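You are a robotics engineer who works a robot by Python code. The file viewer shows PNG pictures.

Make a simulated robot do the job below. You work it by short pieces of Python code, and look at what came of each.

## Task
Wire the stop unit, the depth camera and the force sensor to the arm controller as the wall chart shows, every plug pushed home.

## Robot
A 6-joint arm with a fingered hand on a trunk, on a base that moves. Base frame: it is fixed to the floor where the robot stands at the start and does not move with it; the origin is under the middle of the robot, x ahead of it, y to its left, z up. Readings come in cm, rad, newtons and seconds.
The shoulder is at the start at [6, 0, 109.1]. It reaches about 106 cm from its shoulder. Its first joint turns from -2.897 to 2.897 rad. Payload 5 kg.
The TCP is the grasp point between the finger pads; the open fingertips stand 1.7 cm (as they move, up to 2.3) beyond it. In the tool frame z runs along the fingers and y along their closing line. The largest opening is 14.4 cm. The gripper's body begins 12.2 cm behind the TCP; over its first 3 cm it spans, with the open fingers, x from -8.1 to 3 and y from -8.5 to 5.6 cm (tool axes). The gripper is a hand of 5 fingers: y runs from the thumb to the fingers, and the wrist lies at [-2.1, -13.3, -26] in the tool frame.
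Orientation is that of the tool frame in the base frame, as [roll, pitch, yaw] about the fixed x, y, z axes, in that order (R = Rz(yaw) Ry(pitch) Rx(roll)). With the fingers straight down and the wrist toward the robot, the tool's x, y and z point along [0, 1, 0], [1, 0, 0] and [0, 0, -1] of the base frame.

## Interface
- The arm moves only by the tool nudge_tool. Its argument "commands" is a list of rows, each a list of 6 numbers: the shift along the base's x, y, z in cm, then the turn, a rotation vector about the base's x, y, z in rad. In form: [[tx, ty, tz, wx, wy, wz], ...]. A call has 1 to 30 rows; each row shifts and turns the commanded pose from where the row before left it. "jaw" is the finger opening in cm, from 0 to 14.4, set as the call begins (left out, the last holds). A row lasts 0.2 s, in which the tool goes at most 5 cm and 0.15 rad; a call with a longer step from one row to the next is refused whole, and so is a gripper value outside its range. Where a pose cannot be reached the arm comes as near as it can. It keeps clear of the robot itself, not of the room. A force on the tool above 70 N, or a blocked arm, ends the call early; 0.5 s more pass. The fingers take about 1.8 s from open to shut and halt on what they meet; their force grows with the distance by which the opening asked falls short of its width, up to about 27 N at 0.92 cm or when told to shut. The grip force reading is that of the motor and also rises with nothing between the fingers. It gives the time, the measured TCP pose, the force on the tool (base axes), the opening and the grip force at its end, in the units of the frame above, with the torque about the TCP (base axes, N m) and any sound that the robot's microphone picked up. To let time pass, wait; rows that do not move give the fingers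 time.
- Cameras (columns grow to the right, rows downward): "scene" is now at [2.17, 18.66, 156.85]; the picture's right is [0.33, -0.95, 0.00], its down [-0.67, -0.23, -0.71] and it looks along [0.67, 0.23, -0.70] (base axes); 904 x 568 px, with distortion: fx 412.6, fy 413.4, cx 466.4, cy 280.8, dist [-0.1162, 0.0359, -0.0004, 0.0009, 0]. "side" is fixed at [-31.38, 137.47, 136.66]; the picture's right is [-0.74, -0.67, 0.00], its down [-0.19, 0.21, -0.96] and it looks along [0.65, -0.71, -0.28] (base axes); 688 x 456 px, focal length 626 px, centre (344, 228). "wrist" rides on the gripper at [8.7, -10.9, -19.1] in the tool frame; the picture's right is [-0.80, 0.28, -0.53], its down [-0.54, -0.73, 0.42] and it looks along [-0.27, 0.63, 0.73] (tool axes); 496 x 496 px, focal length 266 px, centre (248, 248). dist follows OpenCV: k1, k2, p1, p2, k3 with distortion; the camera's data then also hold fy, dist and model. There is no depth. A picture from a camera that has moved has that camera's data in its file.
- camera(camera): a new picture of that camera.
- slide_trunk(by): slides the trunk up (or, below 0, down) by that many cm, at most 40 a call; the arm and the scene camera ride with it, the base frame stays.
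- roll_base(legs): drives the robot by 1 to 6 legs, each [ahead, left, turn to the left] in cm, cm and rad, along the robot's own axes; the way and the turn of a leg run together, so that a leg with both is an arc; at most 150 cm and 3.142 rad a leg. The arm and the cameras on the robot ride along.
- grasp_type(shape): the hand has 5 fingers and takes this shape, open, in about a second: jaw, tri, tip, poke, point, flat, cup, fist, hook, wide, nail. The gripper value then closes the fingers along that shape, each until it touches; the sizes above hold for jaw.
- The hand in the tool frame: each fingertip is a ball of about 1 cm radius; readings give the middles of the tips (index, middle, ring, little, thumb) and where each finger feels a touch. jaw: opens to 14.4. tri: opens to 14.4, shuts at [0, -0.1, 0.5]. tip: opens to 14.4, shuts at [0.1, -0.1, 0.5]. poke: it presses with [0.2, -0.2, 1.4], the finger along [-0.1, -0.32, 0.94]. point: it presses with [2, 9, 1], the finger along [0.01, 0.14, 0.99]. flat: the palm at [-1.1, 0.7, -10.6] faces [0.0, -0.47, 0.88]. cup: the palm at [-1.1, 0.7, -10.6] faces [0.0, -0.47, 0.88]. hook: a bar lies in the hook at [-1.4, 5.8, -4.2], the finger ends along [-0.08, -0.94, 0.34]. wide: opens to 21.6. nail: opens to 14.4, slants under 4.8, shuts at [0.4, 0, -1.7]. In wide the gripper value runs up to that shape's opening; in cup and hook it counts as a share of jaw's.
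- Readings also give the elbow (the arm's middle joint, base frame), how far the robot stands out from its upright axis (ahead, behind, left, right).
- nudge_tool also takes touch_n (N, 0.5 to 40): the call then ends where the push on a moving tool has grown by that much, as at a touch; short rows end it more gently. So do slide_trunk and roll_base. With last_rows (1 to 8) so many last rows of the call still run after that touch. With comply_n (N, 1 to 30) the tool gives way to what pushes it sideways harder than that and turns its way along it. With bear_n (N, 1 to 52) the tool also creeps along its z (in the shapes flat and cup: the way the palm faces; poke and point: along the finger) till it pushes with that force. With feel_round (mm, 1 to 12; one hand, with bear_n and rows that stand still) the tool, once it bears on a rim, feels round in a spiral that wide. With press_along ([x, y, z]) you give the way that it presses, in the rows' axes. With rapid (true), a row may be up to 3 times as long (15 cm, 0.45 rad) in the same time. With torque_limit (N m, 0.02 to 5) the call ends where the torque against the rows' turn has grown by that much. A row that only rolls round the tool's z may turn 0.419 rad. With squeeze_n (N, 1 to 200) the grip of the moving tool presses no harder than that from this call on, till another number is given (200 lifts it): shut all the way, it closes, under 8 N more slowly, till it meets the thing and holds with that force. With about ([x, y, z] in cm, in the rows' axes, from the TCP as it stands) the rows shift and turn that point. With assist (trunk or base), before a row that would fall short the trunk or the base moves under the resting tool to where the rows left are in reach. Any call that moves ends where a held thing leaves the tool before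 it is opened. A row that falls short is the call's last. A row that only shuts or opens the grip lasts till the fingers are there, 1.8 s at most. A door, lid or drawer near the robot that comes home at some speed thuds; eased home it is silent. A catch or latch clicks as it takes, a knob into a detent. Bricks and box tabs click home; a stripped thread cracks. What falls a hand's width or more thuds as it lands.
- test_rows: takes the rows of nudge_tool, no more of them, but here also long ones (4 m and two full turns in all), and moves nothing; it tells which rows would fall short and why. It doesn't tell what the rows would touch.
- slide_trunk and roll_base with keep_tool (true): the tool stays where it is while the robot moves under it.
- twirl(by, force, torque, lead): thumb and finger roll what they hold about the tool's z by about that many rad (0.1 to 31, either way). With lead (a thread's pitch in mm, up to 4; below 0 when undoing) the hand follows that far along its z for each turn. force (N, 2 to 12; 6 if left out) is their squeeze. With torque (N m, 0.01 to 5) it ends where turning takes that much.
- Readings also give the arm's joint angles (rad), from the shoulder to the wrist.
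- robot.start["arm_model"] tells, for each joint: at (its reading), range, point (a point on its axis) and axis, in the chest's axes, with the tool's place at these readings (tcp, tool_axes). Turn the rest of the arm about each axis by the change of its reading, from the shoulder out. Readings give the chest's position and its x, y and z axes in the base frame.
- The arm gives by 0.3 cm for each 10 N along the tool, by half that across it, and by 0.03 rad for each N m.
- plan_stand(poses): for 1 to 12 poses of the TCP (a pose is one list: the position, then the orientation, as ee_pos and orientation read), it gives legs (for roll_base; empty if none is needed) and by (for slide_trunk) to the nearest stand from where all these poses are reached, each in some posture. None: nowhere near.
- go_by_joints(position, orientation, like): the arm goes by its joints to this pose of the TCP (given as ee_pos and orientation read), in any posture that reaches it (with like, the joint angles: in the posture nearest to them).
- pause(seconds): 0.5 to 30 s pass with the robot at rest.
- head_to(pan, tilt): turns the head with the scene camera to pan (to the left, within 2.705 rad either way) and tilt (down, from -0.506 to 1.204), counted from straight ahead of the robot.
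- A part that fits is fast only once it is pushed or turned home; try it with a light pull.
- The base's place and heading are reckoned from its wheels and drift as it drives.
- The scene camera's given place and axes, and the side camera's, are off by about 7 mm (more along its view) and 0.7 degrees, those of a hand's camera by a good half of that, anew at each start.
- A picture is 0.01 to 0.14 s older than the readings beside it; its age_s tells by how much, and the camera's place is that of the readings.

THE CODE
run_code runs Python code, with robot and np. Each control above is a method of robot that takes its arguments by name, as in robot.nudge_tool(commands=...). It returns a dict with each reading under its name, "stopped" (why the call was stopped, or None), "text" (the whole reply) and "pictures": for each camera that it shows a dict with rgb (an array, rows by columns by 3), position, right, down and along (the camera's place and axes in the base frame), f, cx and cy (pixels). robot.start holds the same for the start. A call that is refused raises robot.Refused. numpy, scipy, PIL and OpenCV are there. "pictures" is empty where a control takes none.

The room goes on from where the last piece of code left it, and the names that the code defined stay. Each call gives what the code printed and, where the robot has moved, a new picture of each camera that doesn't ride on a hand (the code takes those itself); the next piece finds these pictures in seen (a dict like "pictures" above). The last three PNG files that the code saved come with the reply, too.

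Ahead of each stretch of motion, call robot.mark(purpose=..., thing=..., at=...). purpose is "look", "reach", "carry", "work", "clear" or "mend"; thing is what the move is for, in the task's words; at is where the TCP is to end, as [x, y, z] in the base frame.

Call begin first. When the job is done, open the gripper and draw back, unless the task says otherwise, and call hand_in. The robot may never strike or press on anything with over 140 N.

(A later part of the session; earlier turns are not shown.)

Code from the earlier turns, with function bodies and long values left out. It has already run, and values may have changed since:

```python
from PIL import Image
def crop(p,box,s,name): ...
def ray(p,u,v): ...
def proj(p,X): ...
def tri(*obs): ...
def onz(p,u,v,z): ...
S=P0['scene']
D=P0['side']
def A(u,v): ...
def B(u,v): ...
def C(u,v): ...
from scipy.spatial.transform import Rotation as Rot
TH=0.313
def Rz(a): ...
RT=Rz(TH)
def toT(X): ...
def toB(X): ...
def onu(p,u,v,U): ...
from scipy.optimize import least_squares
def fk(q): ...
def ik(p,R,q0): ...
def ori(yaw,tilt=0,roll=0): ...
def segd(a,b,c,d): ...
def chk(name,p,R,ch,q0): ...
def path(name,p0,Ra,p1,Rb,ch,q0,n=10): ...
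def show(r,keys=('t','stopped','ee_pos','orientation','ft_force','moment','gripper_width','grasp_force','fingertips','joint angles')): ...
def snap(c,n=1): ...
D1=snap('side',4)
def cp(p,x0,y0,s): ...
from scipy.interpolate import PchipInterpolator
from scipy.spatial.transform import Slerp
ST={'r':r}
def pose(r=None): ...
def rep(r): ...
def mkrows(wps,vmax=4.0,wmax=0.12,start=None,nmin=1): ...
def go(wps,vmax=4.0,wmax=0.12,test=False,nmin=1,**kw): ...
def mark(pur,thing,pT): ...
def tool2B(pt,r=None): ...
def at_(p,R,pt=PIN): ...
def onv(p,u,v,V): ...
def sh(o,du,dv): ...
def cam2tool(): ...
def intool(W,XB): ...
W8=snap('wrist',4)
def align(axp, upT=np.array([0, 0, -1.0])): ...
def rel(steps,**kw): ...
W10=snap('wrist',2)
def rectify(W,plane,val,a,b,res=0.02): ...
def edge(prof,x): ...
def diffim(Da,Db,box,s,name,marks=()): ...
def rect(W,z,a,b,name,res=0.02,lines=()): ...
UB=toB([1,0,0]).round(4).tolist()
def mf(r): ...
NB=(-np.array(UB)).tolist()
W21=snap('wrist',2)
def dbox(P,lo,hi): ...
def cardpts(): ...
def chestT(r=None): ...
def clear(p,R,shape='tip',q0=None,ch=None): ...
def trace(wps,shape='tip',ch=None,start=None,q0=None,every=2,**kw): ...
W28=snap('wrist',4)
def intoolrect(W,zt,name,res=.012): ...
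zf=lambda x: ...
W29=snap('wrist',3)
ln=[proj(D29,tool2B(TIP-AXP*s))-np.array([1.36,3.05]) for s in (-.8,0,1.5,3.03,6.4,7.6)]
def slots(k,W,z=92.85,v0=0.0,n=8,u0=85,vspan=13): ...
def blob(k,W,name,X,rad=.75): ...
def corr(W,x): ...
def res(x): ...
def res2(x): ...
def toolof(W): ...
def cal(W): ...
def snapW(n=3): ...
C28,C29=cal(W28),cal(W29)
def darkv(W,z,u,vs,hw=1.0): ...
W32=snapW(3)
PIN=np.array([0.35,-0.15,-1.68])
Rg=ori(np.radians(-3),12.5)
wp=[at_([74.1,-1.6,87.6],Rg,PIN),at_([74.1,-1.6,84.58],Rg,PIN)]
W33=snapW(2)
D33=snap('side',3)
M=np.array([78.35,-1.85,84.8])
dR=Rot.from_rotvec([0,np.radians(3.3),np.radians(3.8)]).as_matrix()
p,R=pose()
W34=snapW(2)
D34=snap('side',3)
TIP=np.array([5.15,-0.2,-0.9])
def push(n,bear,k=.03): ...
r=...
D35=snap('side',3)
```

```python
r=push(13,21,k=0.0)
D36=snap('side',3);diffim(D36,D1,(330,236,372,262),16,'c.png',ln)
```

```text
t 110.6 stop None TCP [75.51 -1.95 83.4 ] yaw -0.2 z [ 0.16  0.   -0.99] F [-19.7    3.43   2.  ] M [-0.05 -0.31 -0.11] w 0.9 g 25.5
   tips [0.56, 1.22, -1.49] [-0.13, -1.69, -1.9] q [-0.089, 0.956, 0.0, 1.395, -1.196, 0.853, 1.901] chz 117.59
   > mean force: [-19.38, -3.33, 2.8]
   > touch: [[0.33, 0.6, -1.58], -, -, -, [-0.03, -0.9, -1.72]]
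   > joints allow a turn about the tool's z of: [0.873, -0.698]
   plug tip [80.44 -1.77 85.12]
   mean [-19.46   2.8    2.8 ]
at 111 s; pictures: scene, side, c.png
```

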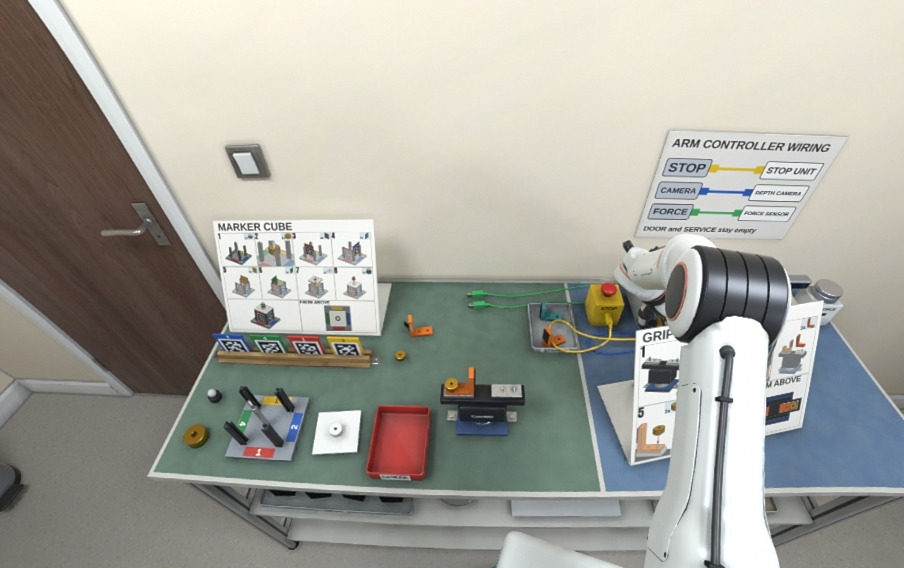

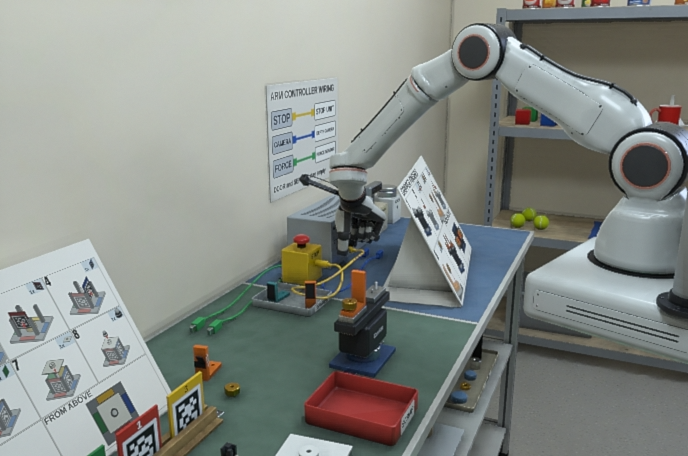

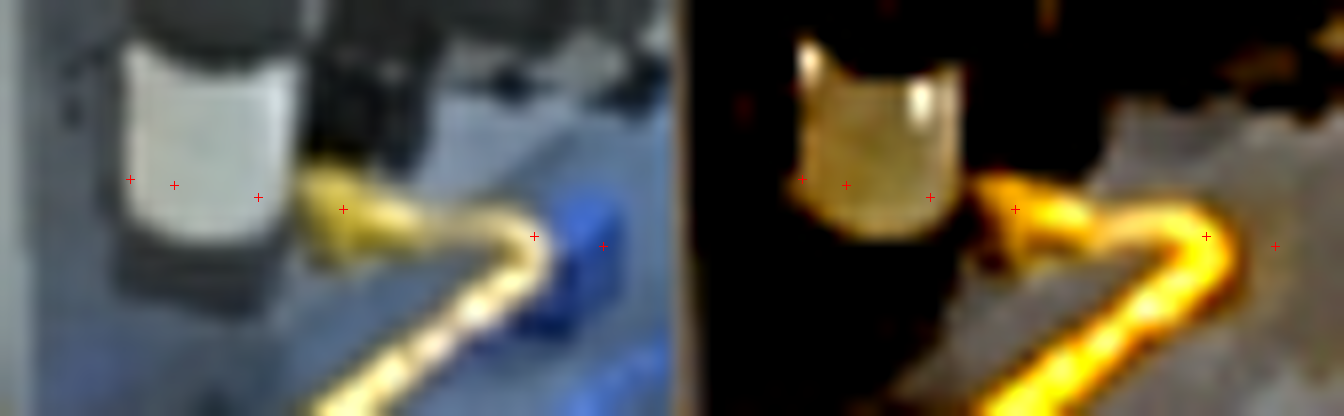

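```python
def mouth(M):
    r=ST['r'];p,R=pose();F=toT(r['ft_force']);Mo=toT(r['moment'])-np.cross((M-p)/100,F);return F,Mo
print(mouth(M))
def pushr(M,dyaw,dpit,n,bear,dv=0,dz=0,m=3):
    p,R=pose();w=np.radians([0,dpit,dyaw]);d=np.cross(w,p-M)+[0,dv,dz]
    r=rel([list(d/m)+list(w/m)]*m+[[0,0,0]]*(n-m),bear_n=bear,press_along=UB);print('   mean',mf(r),'mouth',mouth(M));return r
r=pushr(M,-3,0,11,20,dv=.03)
W37=snapW(2);D37=snap('side',3);diffim(D37,D1,(330,236,372,262),16,'c.png',ln);rect(W37,84.8,(69,80),(-7,3),'a.png',.013,[-1.8])
```

```text
(array([-19.7 ,   3.43,   2.  ]), array([-0.  ,  0.02, -0.23]))
t 113.0 stop None TCP [76.73 -1.89 83.55] yaw -2.9 z [ 0.16 -0.   -0.99] F [-18.44   0.19   3.8 ] M [ 0.05 -0.34 -0.06] w 0.9 g 25.2
   tips [0.56, 1.22, -1.49] [-0.13, -1.69, -1.9] q [-0.101, 1.0, 0.0, 1.307, -1.161, 0.93, 1.857] chz 117.59
   > mean force: [-11.95, -4.77, 2.46]
   > touch: [[0.32, 0.61, -1.6], -, -, -, [-0.11, -0.96, -1.72]]
   > joints allow a turn about the tool's z of: [0.698, -0.873]
   > heard: snap
   plug tip [81.68 -1.94 85.25]
   mean [-12.84  -0.86   2.46] mouth (array([-18.44,   0.19,   3.8 ]), array([ 0.05, -0.05, -0.07]))
at 113 s; pictures: scene, side, c.png, a.png
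```

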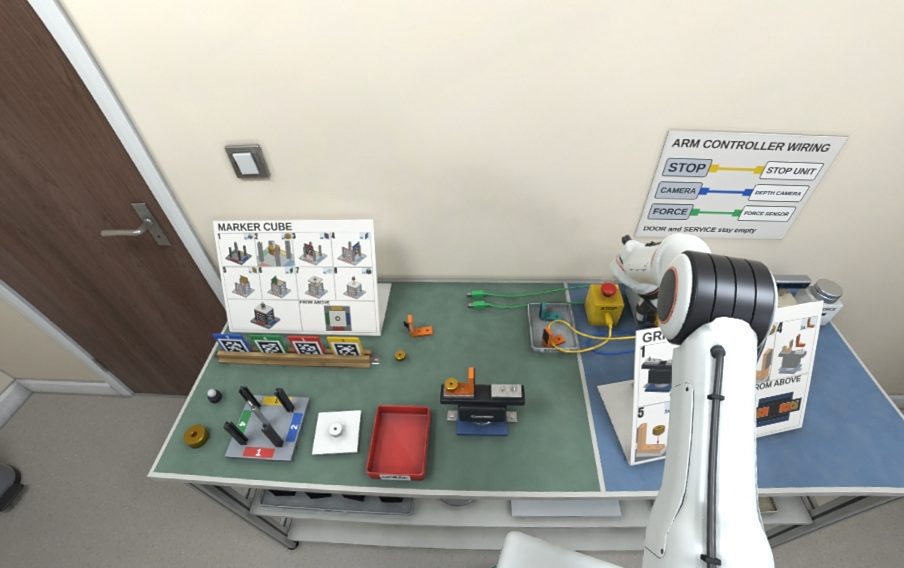

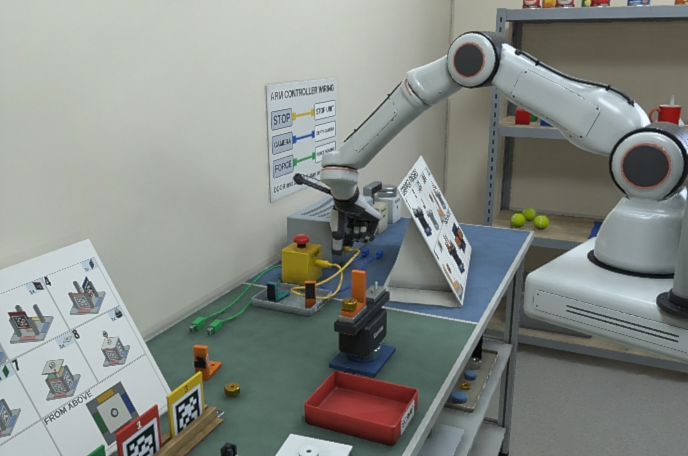

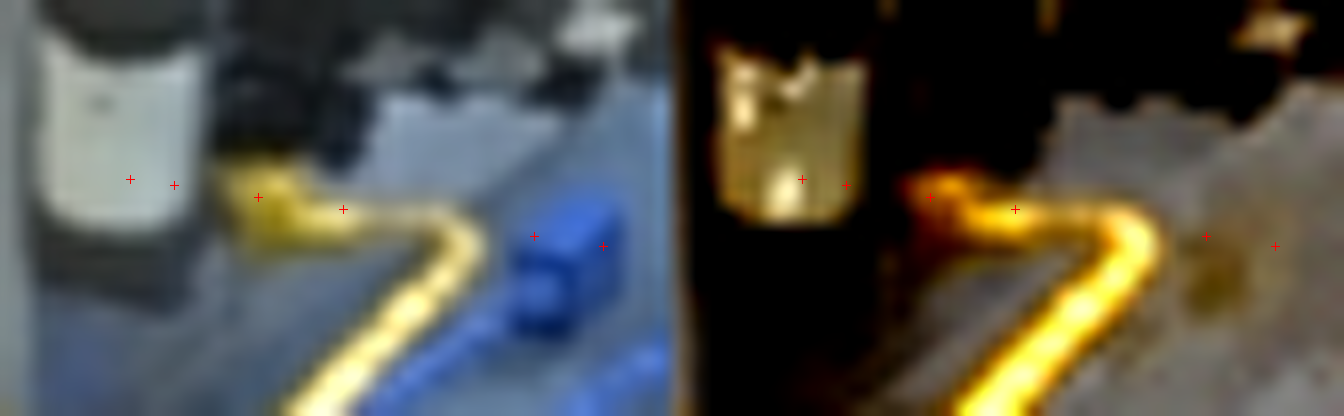

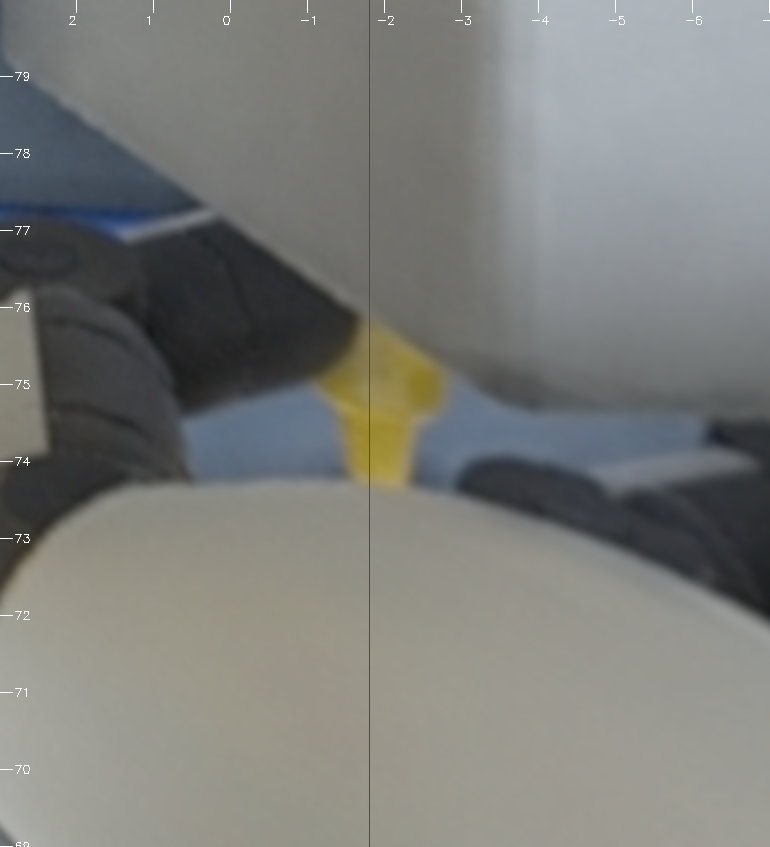

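```python
r=rel([[-.08,0,0],[-.08,0,0]]+[[0,0,0]]*5,bear_n=4,press_along=NB);print(mf(r))
W38=snapW(2)
ims=[]
for W in (cal(W8),cal(W10),cal(W28),cal(W29),W32,W33):
    print(toT(W['position']));ims.append(rect(W,80.04,(68,78),(-19,-9),None,.022))
Image.fromarray(np.concatenate([np.concatenate(ims[:3],1),np.concatenate(ims[3:],1)],0)).save('a.png')
crop(D1,(352,240,392,266),32,'b.png');rect(W38,84.8,(69,80),(-7,3),'c.png',.02,[-1.8])
```

```text
t 114.8 stop None TCP [76.39 -1.86 83.43] yaw -2.6 z [ 0.16 -0.01 -0.99] F [ 3.81 -2.18  0.3 ] M [-0.03  0.07 -0.02] w 0.82 g 25.0
   tips [0.56, 1.22, -1.49] [0.09, -1.68, -1.94] q [-0.103, 0.983, 0.0, 1.337, -1.182, 0.922, 1.885] chz 117.58
   > mean force: [7.8, -0.53, -0.35]
   > touch: [[0.52, 0.58, -1.5], -, -, -, [0.1, -0.84, -1.69]]
   > joints allow a turn about the tool's z of: [0.873, -0.873]
   plug tip [81.33 -1.88 85.13]
[ 7.26 -2.91 -0.35]
[ 74.24  31.   111.15]
[ 79.91  19.45 104.2 ]
[ 72.96  19.03 113.54]
[ 79.04   8.   105.6 ]
[ 79.34   8.39 108.01]
[ 79.16   8.52 103.09]
at 115 s; pictures: scene, side, a.png, b.png, c.png
```

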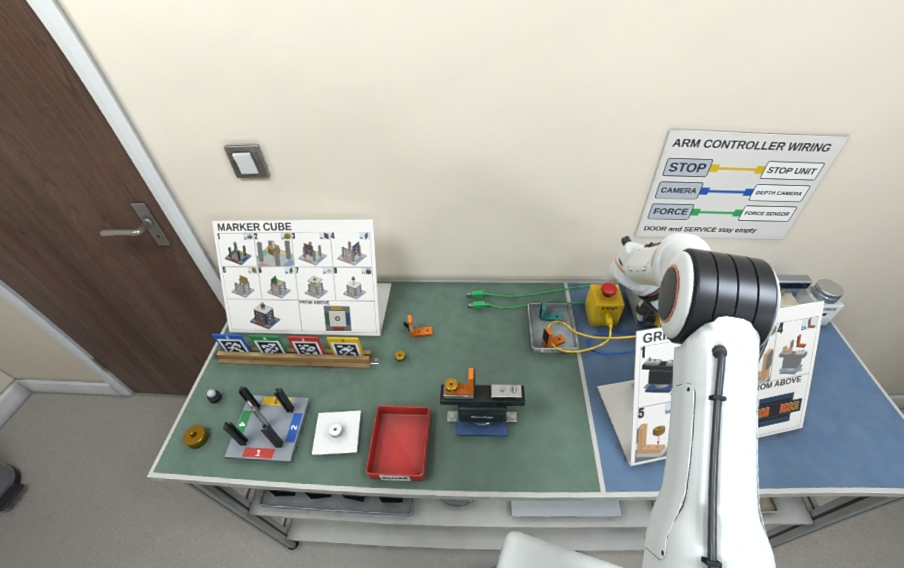

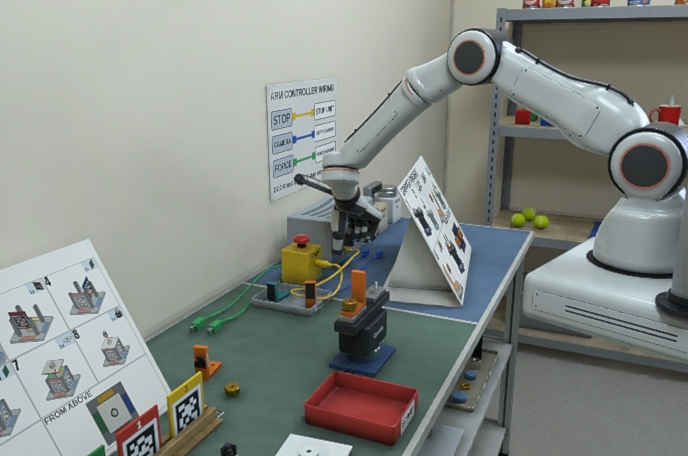

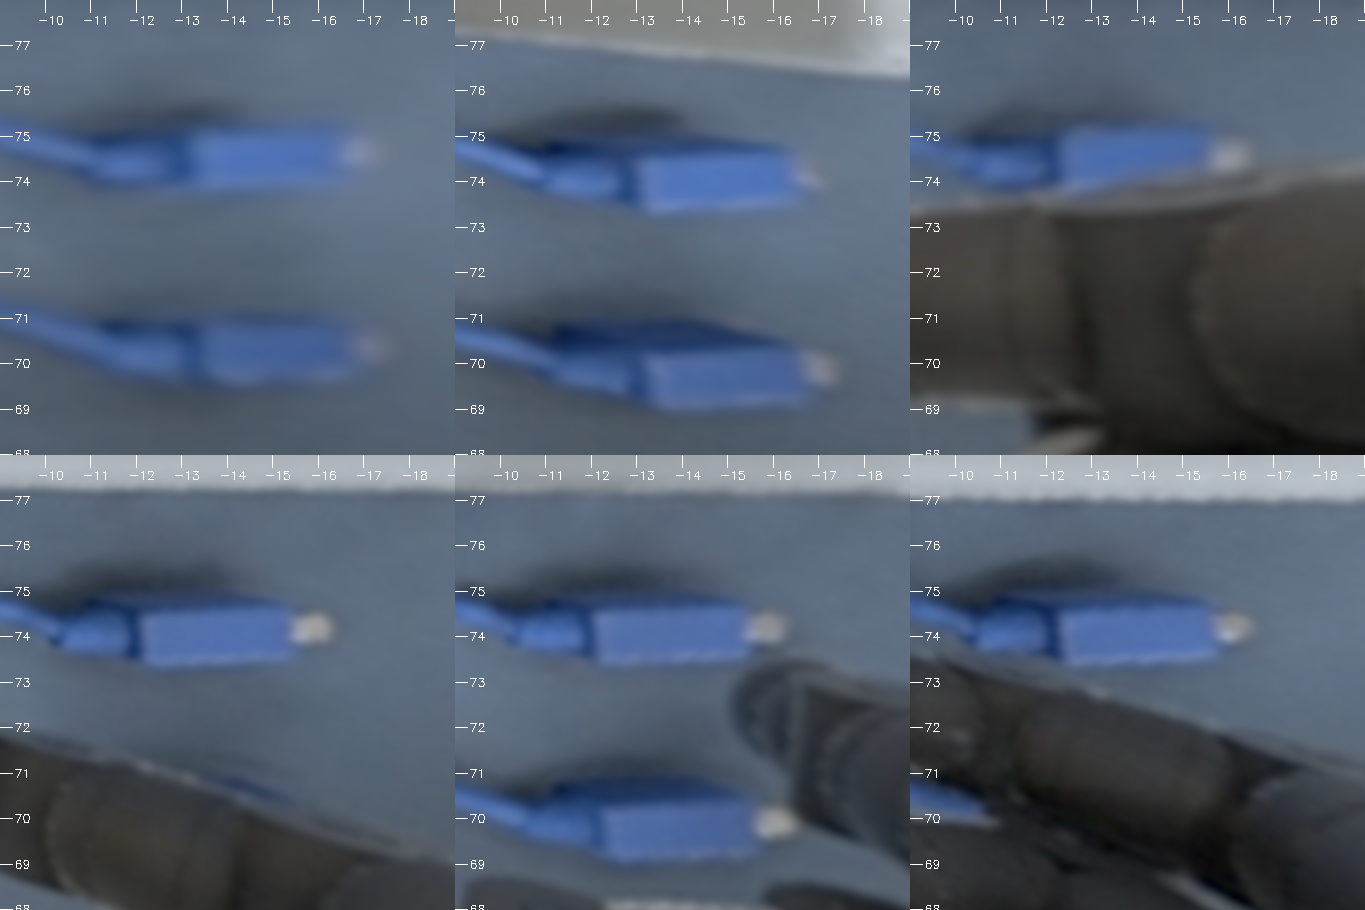

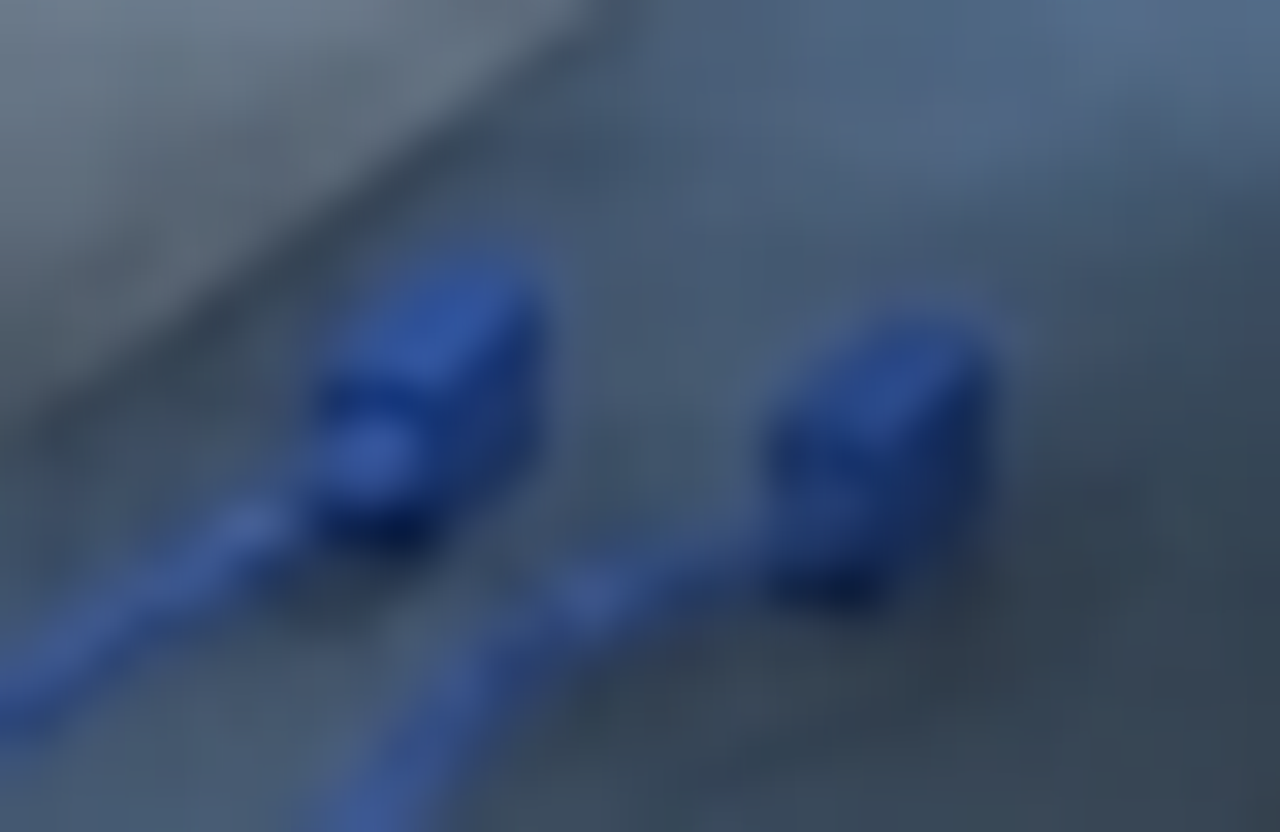

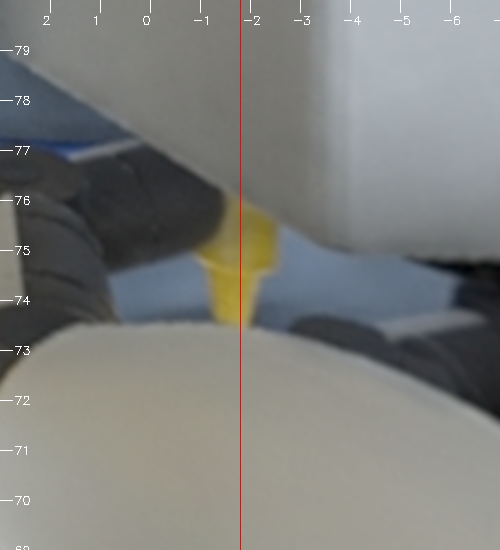

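```python
C10,C21,C8=cal(W10),cal(W21),cal(W8)
for k,o in {'footR':[(C10,297.5,136.5),(C8,308,163),(C21,332,159)],'gusR low':[(C10,309,170.5),(C8,311,189.5)],'gusR top':[(C10,459.5,54),(C8,418.5,114.5)],'cardTR':[(C8,426.5,46),(C28,477.5,143.5)],'footL':[(C10,345.5,414),(C21,376,441),(C28,219.5,490.5)]}.items():
    X,e=tri(*o);print(k,toT(X),e)
print('gusL low',toT(onz(C28,260.5,409,80.3)))
for k,o in {'shelf1':[(S,727,510),(D,511.5,345)],'shelf2':[(S,683,537),(D,505,428)]}.items():
    X,e=tri(*o);print(k,toT(X),e)
PT_=np.array([0.05,-0.15,0.45])
cR=chestT()[1]
for bu in (2.3,5):
  for bv in (5,-5,-15):
    ch=(np.array([bu,bv,117.6]),cR);print('base',bu,bv)
    q=np.array([-.2,.9,0,1.4,-1.2,.9,1.9])
    for nm,(p,R) in [('-45',at_([70,-13,84],ori(np.radians(-45),8),PT_)),('-70',at_([70,-13,82],ori(np.radians(-70),8),PT_)),('-90',at_([69,-13,81.2],ori(np.radians(-90),8),PT_)),('-90 71',at_([70.6,-13,81.2],ori(np.radians(-90),8),PT_))]:
        o=clear(p,R,'tip',q,ch);q=o[0];print('  ',nm,o[0].round(2),o[1:])
    for nm,(p,R) in [('dcam pre',at_([74.2,-37,84.8],ori(0,8),PT_)),('cam pre',at_([74.2,-24.4,84.8],ori(0,8),PT_))]:
        o=clear(p,R,'tip',np.array([-.2,.9,0,1.4,-1.2,.9,1.9]),ch);print('  ',nm,o[0].round(2),o[1:])
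```

```text
footR [ 67.65 -25.61  80.34] [0.03, 0.09, 0.09]
gusR low [ 64.59 -18.73  79.56] [0.04, 0.04]
gusR top [ 59.33 -17.95 100.88] [0.02, 0.02]
cardTR [ 63.64 -25.44 106.74] [0.03, 0.03]
footL [59.8  15.88 79.76] [0.06, 0.05, 0.0]
gusL low [60.57  7.49 80.3 ]
shelf1 [ 38.7  -51.29  42.69] [0.26, 0.26]
shelf2 [ 39.04 -52.25  11.04] [0.07, 0.07]
base 2.3 5
   -45 [-0.28  1.04  0.    1.19 -1.04  1.6   2.14] (np.float64(0.0), (np.float64(1.4), 20), (np.float64(4.4), 18), np.float64(11.6))
   -70 [-0.24  1.26  0.    0.81 -1.02  1.98  2.19] (np.float64(0.0), (np.float64(1.4), 20), (np.float64(3.3), 18), np.float64(9.9))
   -90 [-0.18  1.41  0.    0.56 -1.02  2.26  2.25] (np.float64(0.0), (np.float64(2.7), 20), (np.float64(2.5), 3), np.float64(8.2))
   -90 71 [-0.19  1.59  0.    0.21 -1.25  2.57  2.  ] (np.float64(0.009), (np.float64(1.3), 32), (np.float64(1.6), 3), np.float64(6.6))
   dcam pre [ 0.1   0.99  0.    1.26 -1.12  0.81  1.65] (np.float64(0.0), (np.float64(0.4), 1), (np.float64(2.9), 21), np.float64(13.3))
   cam pre [-0.09  0.89  0.    1.45 -1.19  0.88  1.87] (np.float64(0.0), (np.float64(2.5), 1), (np.float64(2.6), 20), np.float64(13.3))
base 2.3 -5
   -45 [-0.43  1.05  0.    1.17 -1.    1.69  2.21] (np.float64(0.0), (np.float64(1.4), 20), (np.float64(4.4), 18), np.float64(11.6))
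   -70 [-0.38  1.26  0.    0.83 -0.97  2.03  2.28] (np.float64(0.0), (np.float64(1.4), 20), (np.float64(3.3), 18), np.float64(9.9))
   -90 [-0.32  1.36  0.    0.65 -0.91  2.23  2.41] (np.float64(0.0), (np.float64(2.7), 20), (np.float64(2.5), 3), np.float64(8.2))
   -90 71 [-0.32  1.5   0.    0.38 -1.07  2.45  2.24] (np.float64(0.0), (np.float64(2.9), 32), (np.float64(1.6), 3), np.float64(6.6))
   dcam pre [-0.05  0.91  0.    1.43 -1.19  0.86  1.84] (np.float64(0.0), (np.float64(0.4), 1), (np.float64(2.9), 21), np.float64(13.3))
   cam pre [-0.25  0.86  0.    1.52 -1.2   0.97  1.98] (np.float64(0.0), (np.float64(2.5), 1), (np.float64(2.6), 20), np.float64(13.3))
base 2.3 -15
   -45 [-0.57  1.11  0.    1.06 -0.99  1.82  2.23] (np.float64(0.0), (np.float64(1.4), 20), (np.float64(4.4), 18), np.float64(11.6))
   -70 [-0.51  1.32  0.    0.71 -0.96  2.16  2.31] (np.float64(0.0), (np.float64(1.4), 20), (np.float64(3.3), 18), np.float64(9.9))
   -90 [-0.45  1.41  0.    0.56 -0.88  2.31  2.48] (np.float64(0.0), (np.float64(2.7), 20), (np.float64(2.5), 3), np.float64(8.2))
   -90 71 [-0.45  1.59  0.    0.21 -1.14  2.64  2.21] (np.float64(0.009), (np.float64(1.0), 32), (np.float64(1.6), 3), np.float64(6.6))
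   dcam pre [-0.21  0.86  0.    1.51 -1.2   0.94  1.95] (np.float64(0.0), (np.float64(0.4), 1), (np.float64(2.9), 21), np.float64(13.3))
   cam pre [-0.42  0.86  0.    1.51 -1.17  1.08  2.03] (np.float64(0.0), (np.float64(2.5), 1), (np.float64(2.6), 20), np.float64(13.3))
base 5 5
   -45 [-0.28  0.97  0.    1.33 -1.02  1.53  2.21] (np.float64(0.0), (np.float64(1.4), 20), (np.float64(4.4), 18), np.float64(11.6))
   -70 [-0.23  1.16  0.    1.02 -0.95  1.85  2.29] (np.float64(0.0), (np.float64(1.4), 20), (np.float64(3.3), 18), np.float64(9.9))
   -90 [-0.18  1.26  0.    0.84 -0.89  2.05  2.4 ] (np.float64(0.0), (np.float64(2.7), 20), (np.float64(2.5), 3), np.float64(8.2))
   -90 71 [-0.18  1.34  0.    0.69 -0.95  2.16  2.33] (np.float64(0.0), (np.float64(2.9), 20), (np.float64(1.6), 3), np.float64(6.6))
   dcam pre [ 0.11  0.93  0.    1.38 -1.17  0.76  1.73] (np.float64(0.0), (np.float64(0.4), 1), (np.float64(2.9), 21), np.float64(13.3))
   cam pre [-0.08  0.83  0.    1.57 -1.23  0.83  1.95] (np.float64(0.0), (np.float64(2.5), 1), (np.float64(2.6), 20), np.float64(13.3))
base 5 -5
   -45 [-0.44  0.98  0.    1.31 -0.97  1.61  2.27] (np.float64(0.0), (np.float64(1.4), 20), (np.float64(4.4), 18), np.float64(11.6))
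   -70 [-0.38  1.16  0.    1.02 -0.9   1.9   2.38] (np.float64(0.0), (np.float64(1.4), 20), (np.float64(3.3), 18), np.float64(9.9))
   -90 [-0.32  1.23  0.    0.9  -0.8   2.04  2.53] (np.float64(0.0), (np.float64(2.7), 20), (np.float64(2.5), 3), np.float64(8.2))
   -90 71 [-0.32  1.3   0.    0.76 -0.85  2.14  2.47] (np.float64(0.0), (np.float64(2.9), 20), (np.float64(1.6), 3), np.float64(6.6))
   dcam pre [-0.04  0.85  0.    1.54 -1.23  0.81  1.91] (np.float64(0.0), (np.float64(0.4), 1), (np.float64(2.9), 21), np.float64(13.3))
   cam pre [-0.25  0.8   0.    1.63 -1.23  0.93  2.05] (np.float64(0.0), (np.float64(2.5), 1), (np.float64(2.6), 20), np.float64(13.3))
base 5 -15
   -45 [-0.58  1.03  0.    1.22 -0.94  1.73  2.31] (np.float64(0.0), (np.float64(1.4), 20), (np.float64(4.4), 18), np.float64(11.6))
   -70 [-0.52  1.2   0.    0.94 -0.87  2.    2.43] (np.float64(0.0), (np.float64(1.4), 20), (np.float64(3.3), 18), np.float64(9.9))
   -90 [-0.46  1.26  0.    0.84 -0.74  2.09  2.62] (np.float64(0.0), (np.float64(2.7), 20), (np.float64(2.5), 3), np.float64(8.2))
   -90 71 [-0.45  1.34  0.    0.7  -0.81  2.2   2.55] (np.float64(0.0), (np.float64(2.9), 20), (np.float64(1.6), 3), np.float64(6.6))
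   dcam pre [-0.2   0.81  0.    1.62 -1.23  0.9   2.03] (np.float64(0.0), (np.float64(0.4), 1), (np.float64(2.9), 21), np.float64(13.3))
   cam pre [-0.42  0.8   0.    1.62 -1.19  1.04  2.1 ] (np.float64(0.0), (np.float64(2.5), 1), (np.float64(2.6), 20), np.float64(13.3))
at 115 s; pictures: none, as the robot has not moved
```

```python
print('gusR',toT(onz(C10,309,170.5,80.3)))
def cardpts():
    TL,TR,BL,BR=np.array([55.85,16,106.9]),np.array([63.7,-25.5,106.9]),np.array([41.0,13.2,81]),np.array([48.85,-28.3,81])
    s,t=np.meshgrid(np.linspace(0,1,60),np.linspace(0,1,30));s=s.reshape(-1,1);t=t.reshape(-1,1)
    P=(TL*(1-s)+TR*s)*t+(BL*(1-s)+BR*s)*(1-t);G=[]
    for top,foot in [((59.2,-18.4,100.9),(64.9,-17.5,80.3)),((54.4,6.4,100.9),(60.6,7.5,80.3))]:
        G+=[np.array(top)*(1-k)+np.array(foot)*k for k in np.linspace(0,1,30)]
    return np.r_[P,np.array(G)]
CP=cardpts()
p,R=pose()
mark('clear','yellow plug in the controller',[73,-4,93])
r=rel([[.05,0,0],[0,0,0]],jaw=3.4,squeeze_n=200)
go([(p+[-1,0,3.5],R),([73,-4,93],ori(np.radians(-8),5))],vmax=2.5)
mark('reach','near blue plug',[70,-13,82])
xy=np.array(ST['r']['robot x, y, heading']);d=toB([4.3,-3,0])[:2]-xy[:2];print(d)
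r=rep(robot.roll_base(legs=[[float(d[0]),float(d[1]),0]],keep_tool=True));print(r['robot x, y, heading'],toT(r['chest position']))
W39=snapW(3);crop(W39,(0,0,496,496),2,'a.png')
```

```text
gusR [ 65.03 -17.66  80.3 ]
t 116.6 stop None TCP [76.35 -1.73 83.31] yaw -2.5 z [ 0.16 -0.01 -0.99] F [-0.88 -0.13 -0.1 ] M [-0.01 -0.03  0.05] w 3.49 g 0.0
   tips [0.26, 2.68, -1.62] [0.18, -2.89, -1.76] q [-0.105, 0.983, 0.0, 1.34, -1.183, 0.922, 1.89] chz 117.58
   > joints allow a turn about the tool's z of: [0.873, -0.873]
   plug tip [81.29 -1.75 85.01]
t 118.5 stop None TCP [72.81 -3.93 93.14] yaw -8.1 z [ 0.09 -0.01 -1.  ] F [-0.79 -0.48  0.4 ] M [-0.02 -0.02  0.05] w 3.46 g 0.2
   tips [0.26, 2.68, -1.62] [0.18, -2.89, -1.76] q [-0.07, 0.815, 0.0, 1.358, -1.101, 1.141, 1.644] chz 117.57
   > joints allow a turn about the tool's z of: [0.873, -1.047]
[ 11.71 -28.46]
t 125.1 stop None TCP [72.88 -4.11 93.08] yaw -8.7 z [ 0.09 -0.01 -1.  ] F [-0.    0.32  0.3 ] M [-0.03  0.02  0.01] w 3.46 g 0.1
   tips [0.26, 2.68, -1.62] [0.18, -2.89, -1.76] q [-0.56, 0.756, 0.0, 1.464, -1.082, 1.428, 1.913] chz 117.58
[4.92, -1.42, -0.013] [  4.29  -2.56 117.58]
at 125 s; pictures: scene, side, a.png
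```

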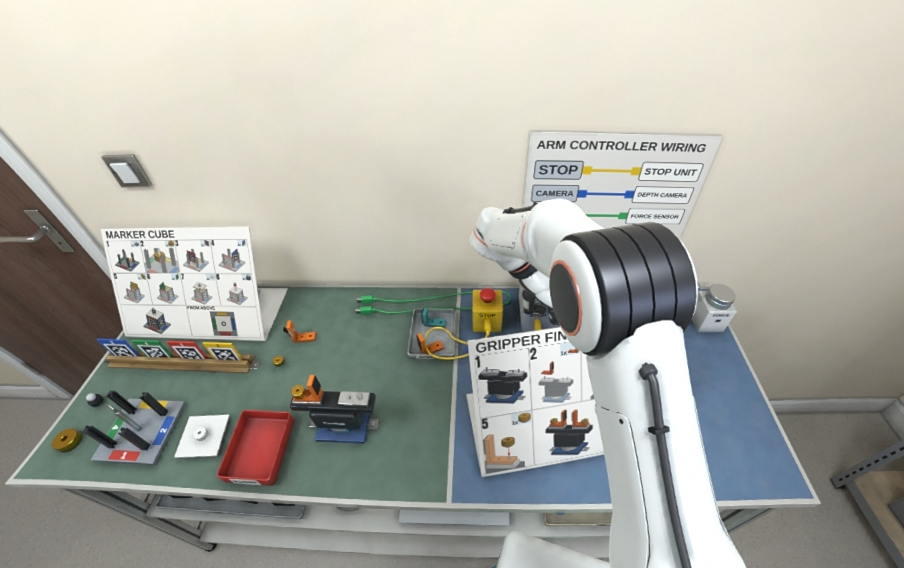

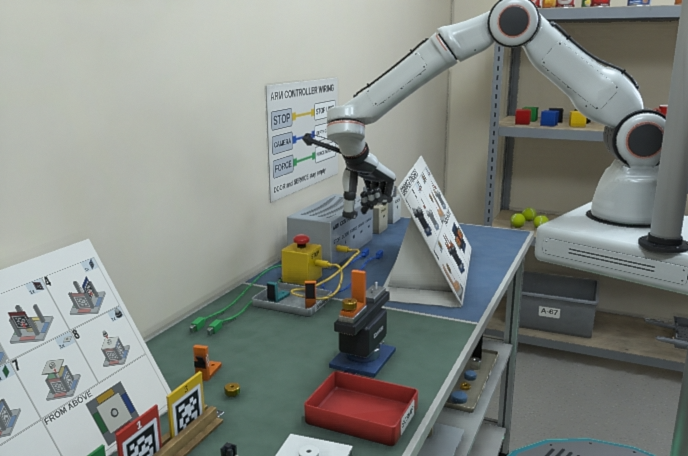

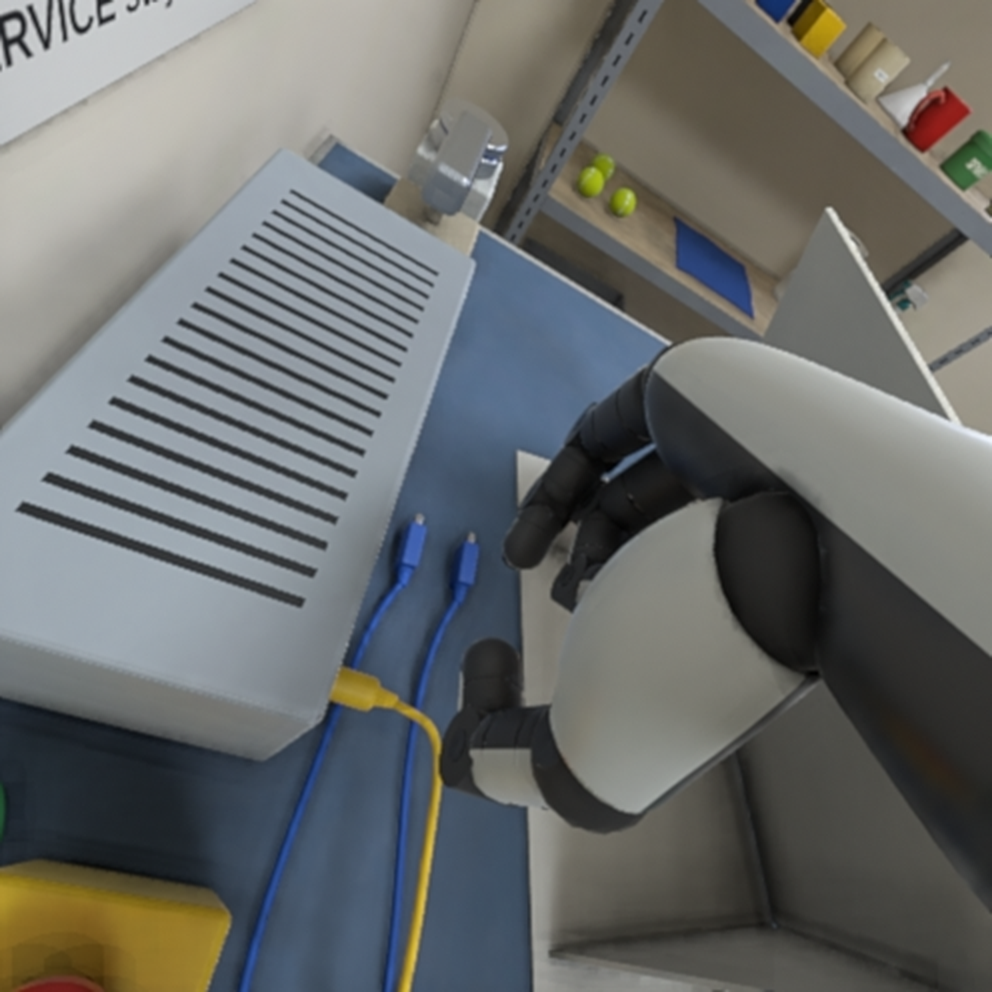

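```python
O=np.zeros(3)
def vT(X): return np.array(X,float)@RT
def vB(X): return np.array(X,float)@RT.T
def toT(X): return (np.array(X,float)-O)@RT
def toB(X): return np.array(X,float)@RT.T+O
def onu(p,u,v,U):
    o,d=ray(p,u,v); o=toT(o);d=vT(d); return o+d*(U-o[0])/d[0]
def onv(p,u,v,V):
    o,d=ray(p,u,v); o=toT(o);d=vT(d); return o+d*(V-o[1])/d[1]
def rep(r):
    ST['r']=r;p,R=pose(r)
    print('t',r['t'],'TCP',p,'yaw %.1f'%np.degrees(np.arctan2(R[1,0],R[0,0])),'z',R[:,2].round(3),'F',vT(r['ft_force']),'M',vT(r['moment']),'w',r['gripper_width'],'g',r['grasp_force'])
    known={'t','ee_pos','orientation','ft_force','moment','gripper_width','grasp_force','shape','elbow','trunk travel left (down, up)','robot x, y, heading','stands out','chest position','chest axes','head pan, tilt','fingertips','joint angles',"joints allow a turn about the tool's z of",'mean force'}
    print('   tips',r['fingertips'][0],r['fingertips'][4],'=',toT(tool2B(r['fingertips'][0])),toT(tool2B(r['fingertips'][4])),'q',r['joint angles'])
    for l in r['text'].split('\n'):
        if l.split(':')[0] not in known: print('   >',l)
    return r
def mkrows(wps,vmax=4.0,wmax=0.12,start=None,nmin=1):
    p0,Rs=start or pose()
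    Ps=[p0]+[np.array(w[0],float) for w in wps];Rl=[Rs]
    for w in wps: Rl.append(w[1] if w[1] is not None else Rl[-1])
    Ps=np.array(Ps);Rl=Rot.from_matrix(Rl)
    L=np.maximum(np.maximum(np.linalg.norm(np.diff(Ps,axis=0),axis=1)/vmax,(Rl[1:]*Rl[:-1].inv()).magnitude()/wmax),1e-3)
    s=np.r_[0,np.cumsum(L)];fp=PchipInterpolator(s,Ps);fr=Slerp(s,Rl)
    n=max(nmin,int(np.ceil(s[-1]))+(2 if s[-1]>2 else 0))
    while True:
        w=np.minimum(1,np.minimum(np.arange(n)+.7,n-np.arange(n)-.3)/2.0)
        t=np.clip(np.r_[0,np.cumsum(w)]/w.sum()*s[-1],0,s[-1])
        P=fp(t);Rr=fr(t)
        rows=np.c_[vB(np.diff(P,axis=0)),vB((Rr[1:]*Rr[:-1].inv()).as_rotvec())]
        if np.linalg.norm(rows[:,:3],axis=1).max()<4.9 and np.linalg.norm(rows[:,3:],axis=1).max()<0.148: break
        n+=1
    return rows.tolist()
def rel(steps,**kw):
    rows=[list(vB(s[:3]))+list(vB(s[3:]) if len(s)>3 else [0,0,0]) for s in steps]
    r=rep(robot.nudge_tool(commands=[[float(x) for x in q] for q in rows],**kw))
    if TIP is not None: print('   plug tip',toT(tool2B(TIP)),'mean F',mf(r))
    return r
def mf(r): return vT(r['mean force']) if 'mean force' in r else vT(r['ft_force'])
def mouth(M):
    r=ST['r'];p,R=pose();F=vT(r['ft_force']);Mo=vT(r['moment'])-np.cross((M-p)/100,F);return F,Mo
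def trace(wps,shape='tip',ch=None,start=None,q0=None,every=2,**kw):
    rows=np.array(mkrows(wps,start=start,**kw));p,R=start or pose();q=q0
    for i,w in enumerate(rows):
        p=p+vT(w[:3]);R=Rot.from_rotvec(vT(w[3:])).as_matrix()@R
        o=clear(p,R,shape,q,ch);q=o[0]
        if i%every==0 or i==len(rows)-1: print(i,p.round(1),o[0].round(2),'err',o[1],'card',*o[2],'box',*o[3],'wall',o[4])
    return q
TIP=None
def slotpos(i,e): return np.array([80.25 if e==0 else 89.23,-1.83-1.2035*i-(0.04 if e else 0),93.14])
def slotobs(W,v0=0.0,n=18,vspan=25): return [(int(nm[1:].split('_')[0]),int(nm[-1]),uv) for _,nm,uv in slots('x',W,93.14,v0,n,84.7,vspan)]
def reloc(W,obs,apply=True):
    global O,RT,TH,UB,NB
    def f(x):
        Rn=Rz(x[3]);c=np.array([80,-13,90.])
        return np.concatenate([proj(W,toB((slotpos(i,e)-c)@Rn.T+c+x[:3]))-uv for i,e,uv in obs]+[[x[2]/.15]])
    s=least_squares(f,np.zeros(4),loss='soft_l1');x=s.x;print('shift',x[:3],'rot deg',np.degrees(x[3]).round(2),'rms',np.sqrt(np.mean(s.fun**2)).round(2),len(obs))
    if apply:
        c=np.array([80,-13,90.]);O=toB(c+x[:3]*[1,1,0]-Rz(x[3])@c);TH+=x[3];RT=Rz(TH);UB=vB([1,0,0]).round(4).tolist();NB=(-np.array(UB)).tolist()
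    return x
rect(W39,93.14,(76,93),(-30,4),'a.png',.03)
ob=slotobs(W39);print(len(ob));reloc(W39,ob)
rect(W39,81.54,(62,79),(-28,0),'b.png',.022)
```

```text
36
shift [-0.07 -0.11 -0.04] rot deg -0.33 rms 0.23 36
at 125 s; pictures: a.png, b.png
```

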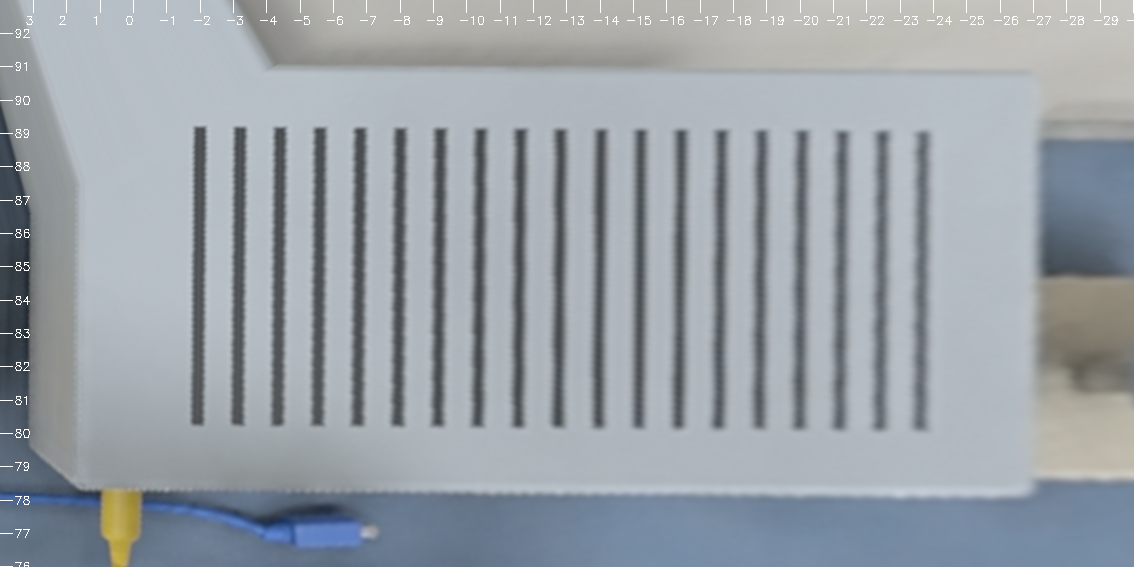

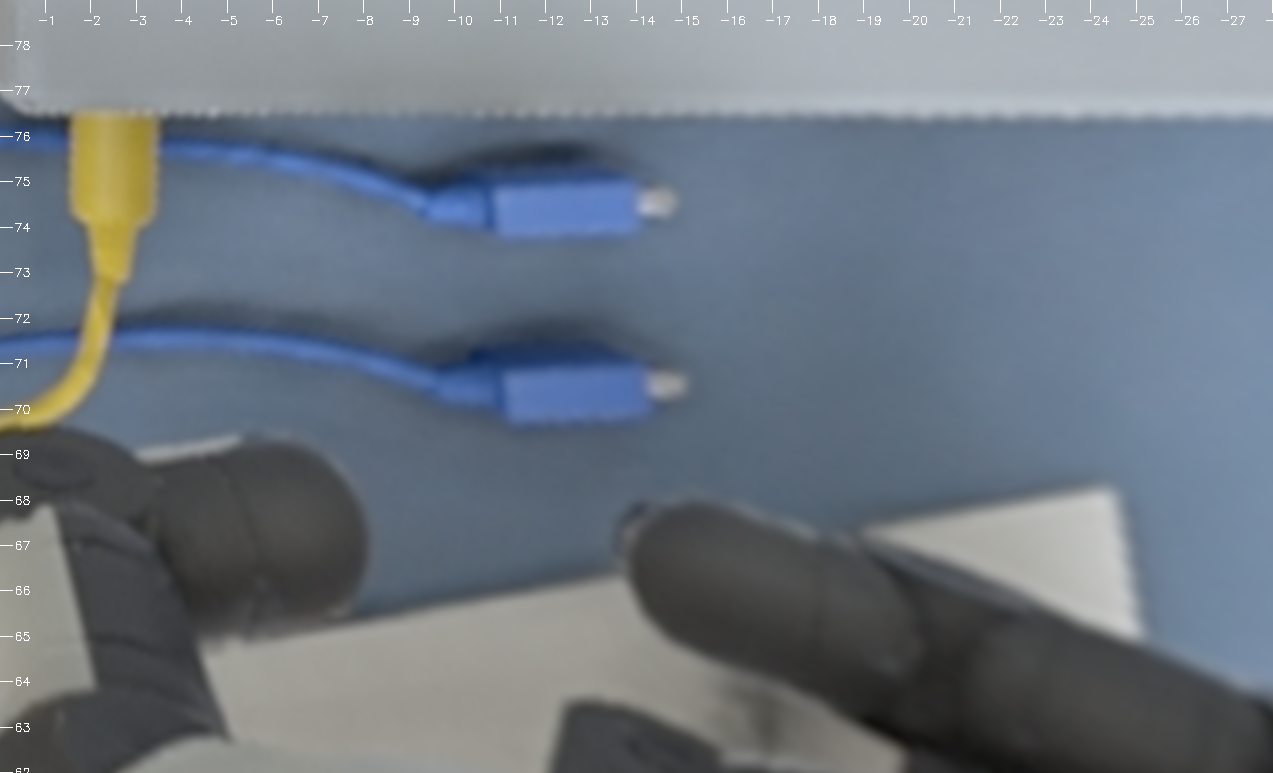

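```python
Rb=ori(np.radians(-90),3)
wp=[([71.5,-8,91],ori(np.radians(-45),4)),([70.2,-12.2,85.3],Rb)]
trace(wp+[([70.2,-12.2,81.7],Rb),([67.6,-12.2,83],Rb)],vmax=2.5);go(wp,test=True)
```

```text
0 [72.8 -4.3 93. ] [-0.56  0.77  0.    1.44 -1.08  1.46  1.92] err 0.0 card 3.8 10 box 4.2 19 wall 11.6
2 [72.3 -5.6 92.5] [-0.53  0.83  0.    1.34 -1.06  1.61  1.96] err 0.0 card 3.5 10 box 3.9 19 wall 10.2
4 [71.8 -7.  91.7] [-0.49  0.91  0.    1.22 -1.04  1.77  2.  ] err 0.0 card 3.6 10 box 3.4 19 wall 9.3
6 [71.4 -8.4 90.7] [-0.44  0.99  0.    1.1  -1.02  1.92  2.05] err 0.0 card 4.2 10 box 3.2 19 wall 8.9
8 [70.9 -9.9 89.6] [-0.39  1.06  0.    0.99 -0.99  2.04  2.11] err 0.0 card 5.1 10 box 3.2 18 wall 9.3
10 [ 70.4 -11.4  88. ] [-0.33  1.14  0.    0.89 -0.94  2.14  2.19] err 0.0 card 5.0 20 box 2.6 18 wall 8.1
12 [ 70.2 -12.2  85.9] [-0.28  1.23  0.    0.78 -0.88  2.21  2.3 ] err 0.0 card 4.4 20 box 2.5 18 wall 7.0
14 [ 70.2 -12.2  81.7] [-0.27  1.32  0.    0.72 -0.84  2.17  2.36] err 0.0 card 3.8 20 box 2.1 3 wall 6.8
16 [ 67.6 -12.2  83. ] [-0.27  1.18  0.    0.95 -0.75  2.03  2.45] err 0.0 card 3.4 20 box 4.6 3 wall 9.4
14 every row is in reach
fingertips at the last pose, as now bent (base frame): [[67.9, 8.9, 86.9], [70.4, 11.5, 91.9], [70.2, 13.9, 93.0], [69.8, 15.6, 93.8], [73.2, 10.7, 87.1]]
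at 125 s; pictures: scene, side
```

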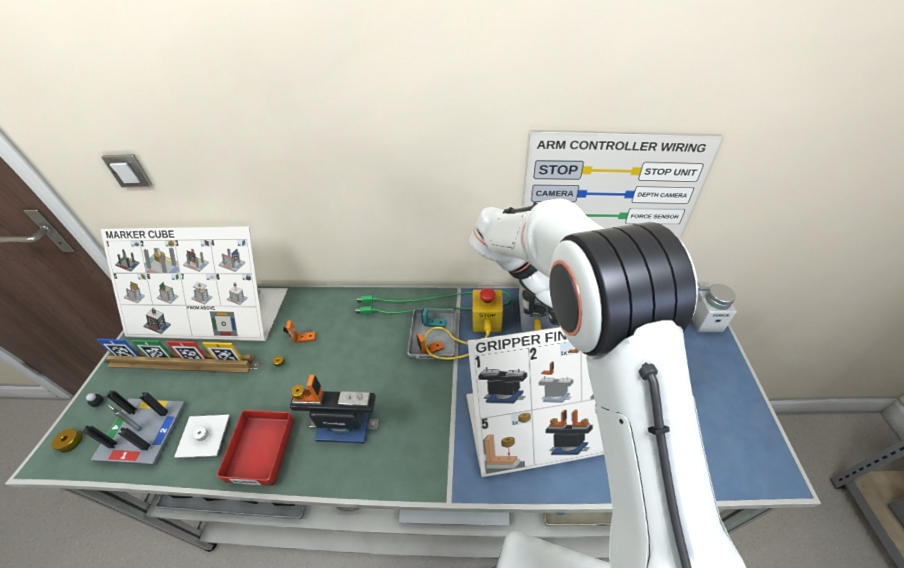

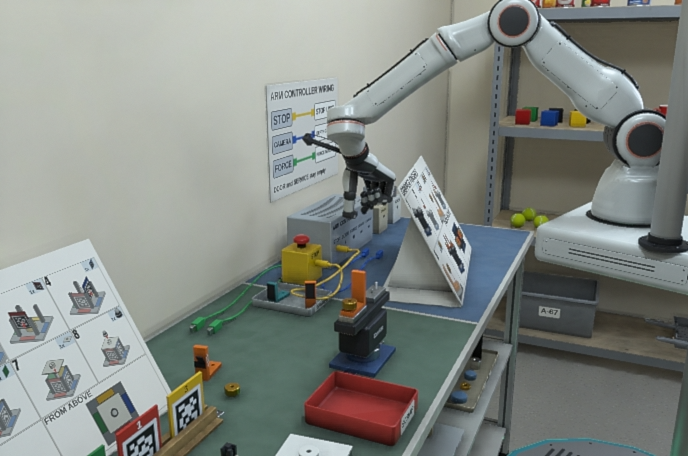

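```python
mark('reach','near blue plug',[70.2,-12.2,81.7])
r=rep(robot.grasp_type(shape='tip'))
go(wp,vmax=2.0,wmax=.11,jaw=2.4)
W40=snapW(3);D40=snap('side',3);crop(W40,(0,0,496,496),2,'a.png');crop(D40,(280,90,480,290),5,'c.png')
rect(W40,81.54,(64,78),(-19,-7),'b.png',.014)
```

```text
t 126.0 TCP [72.9  -4.06 93.08] yaw -8.3 z [ 0.09 -0.01 -1.  ] F [0.09 0.29 1.  ] M [0.02 0.03 0.  ] w 13.56 g 0.0
   tips [0.01, 7.95, 0.46] [-0.04, -8.18, 0.31] = [ 71.81 -11.93  92.6 ] [74.06  4.04 92.79] q [-0.56, 0.756, 0.0, 1.464, -1.082, 1.428, 1.913]
t 130.1 TCP [ 70.14 -12.26  85.27] yaw -90.1 z [-0.   -0.05 -1.  ] F [-0.44 -0.07 -0.1 ] M [-0.04 -0.02 -0.05] w 2.31 g 0.1
   tips [0.05, 2.22, 0.61] [-0.03, -2.28, 0.37] = [ 67.92 -12.33  84.67] [ 72.42 -12.25  84.89] q [-0.272, 1.244, 0.0, 0.766, -0.862, 2.218, 2.332]
at 130 s; pictures: scene, side, a.png, c.png, b.png
```

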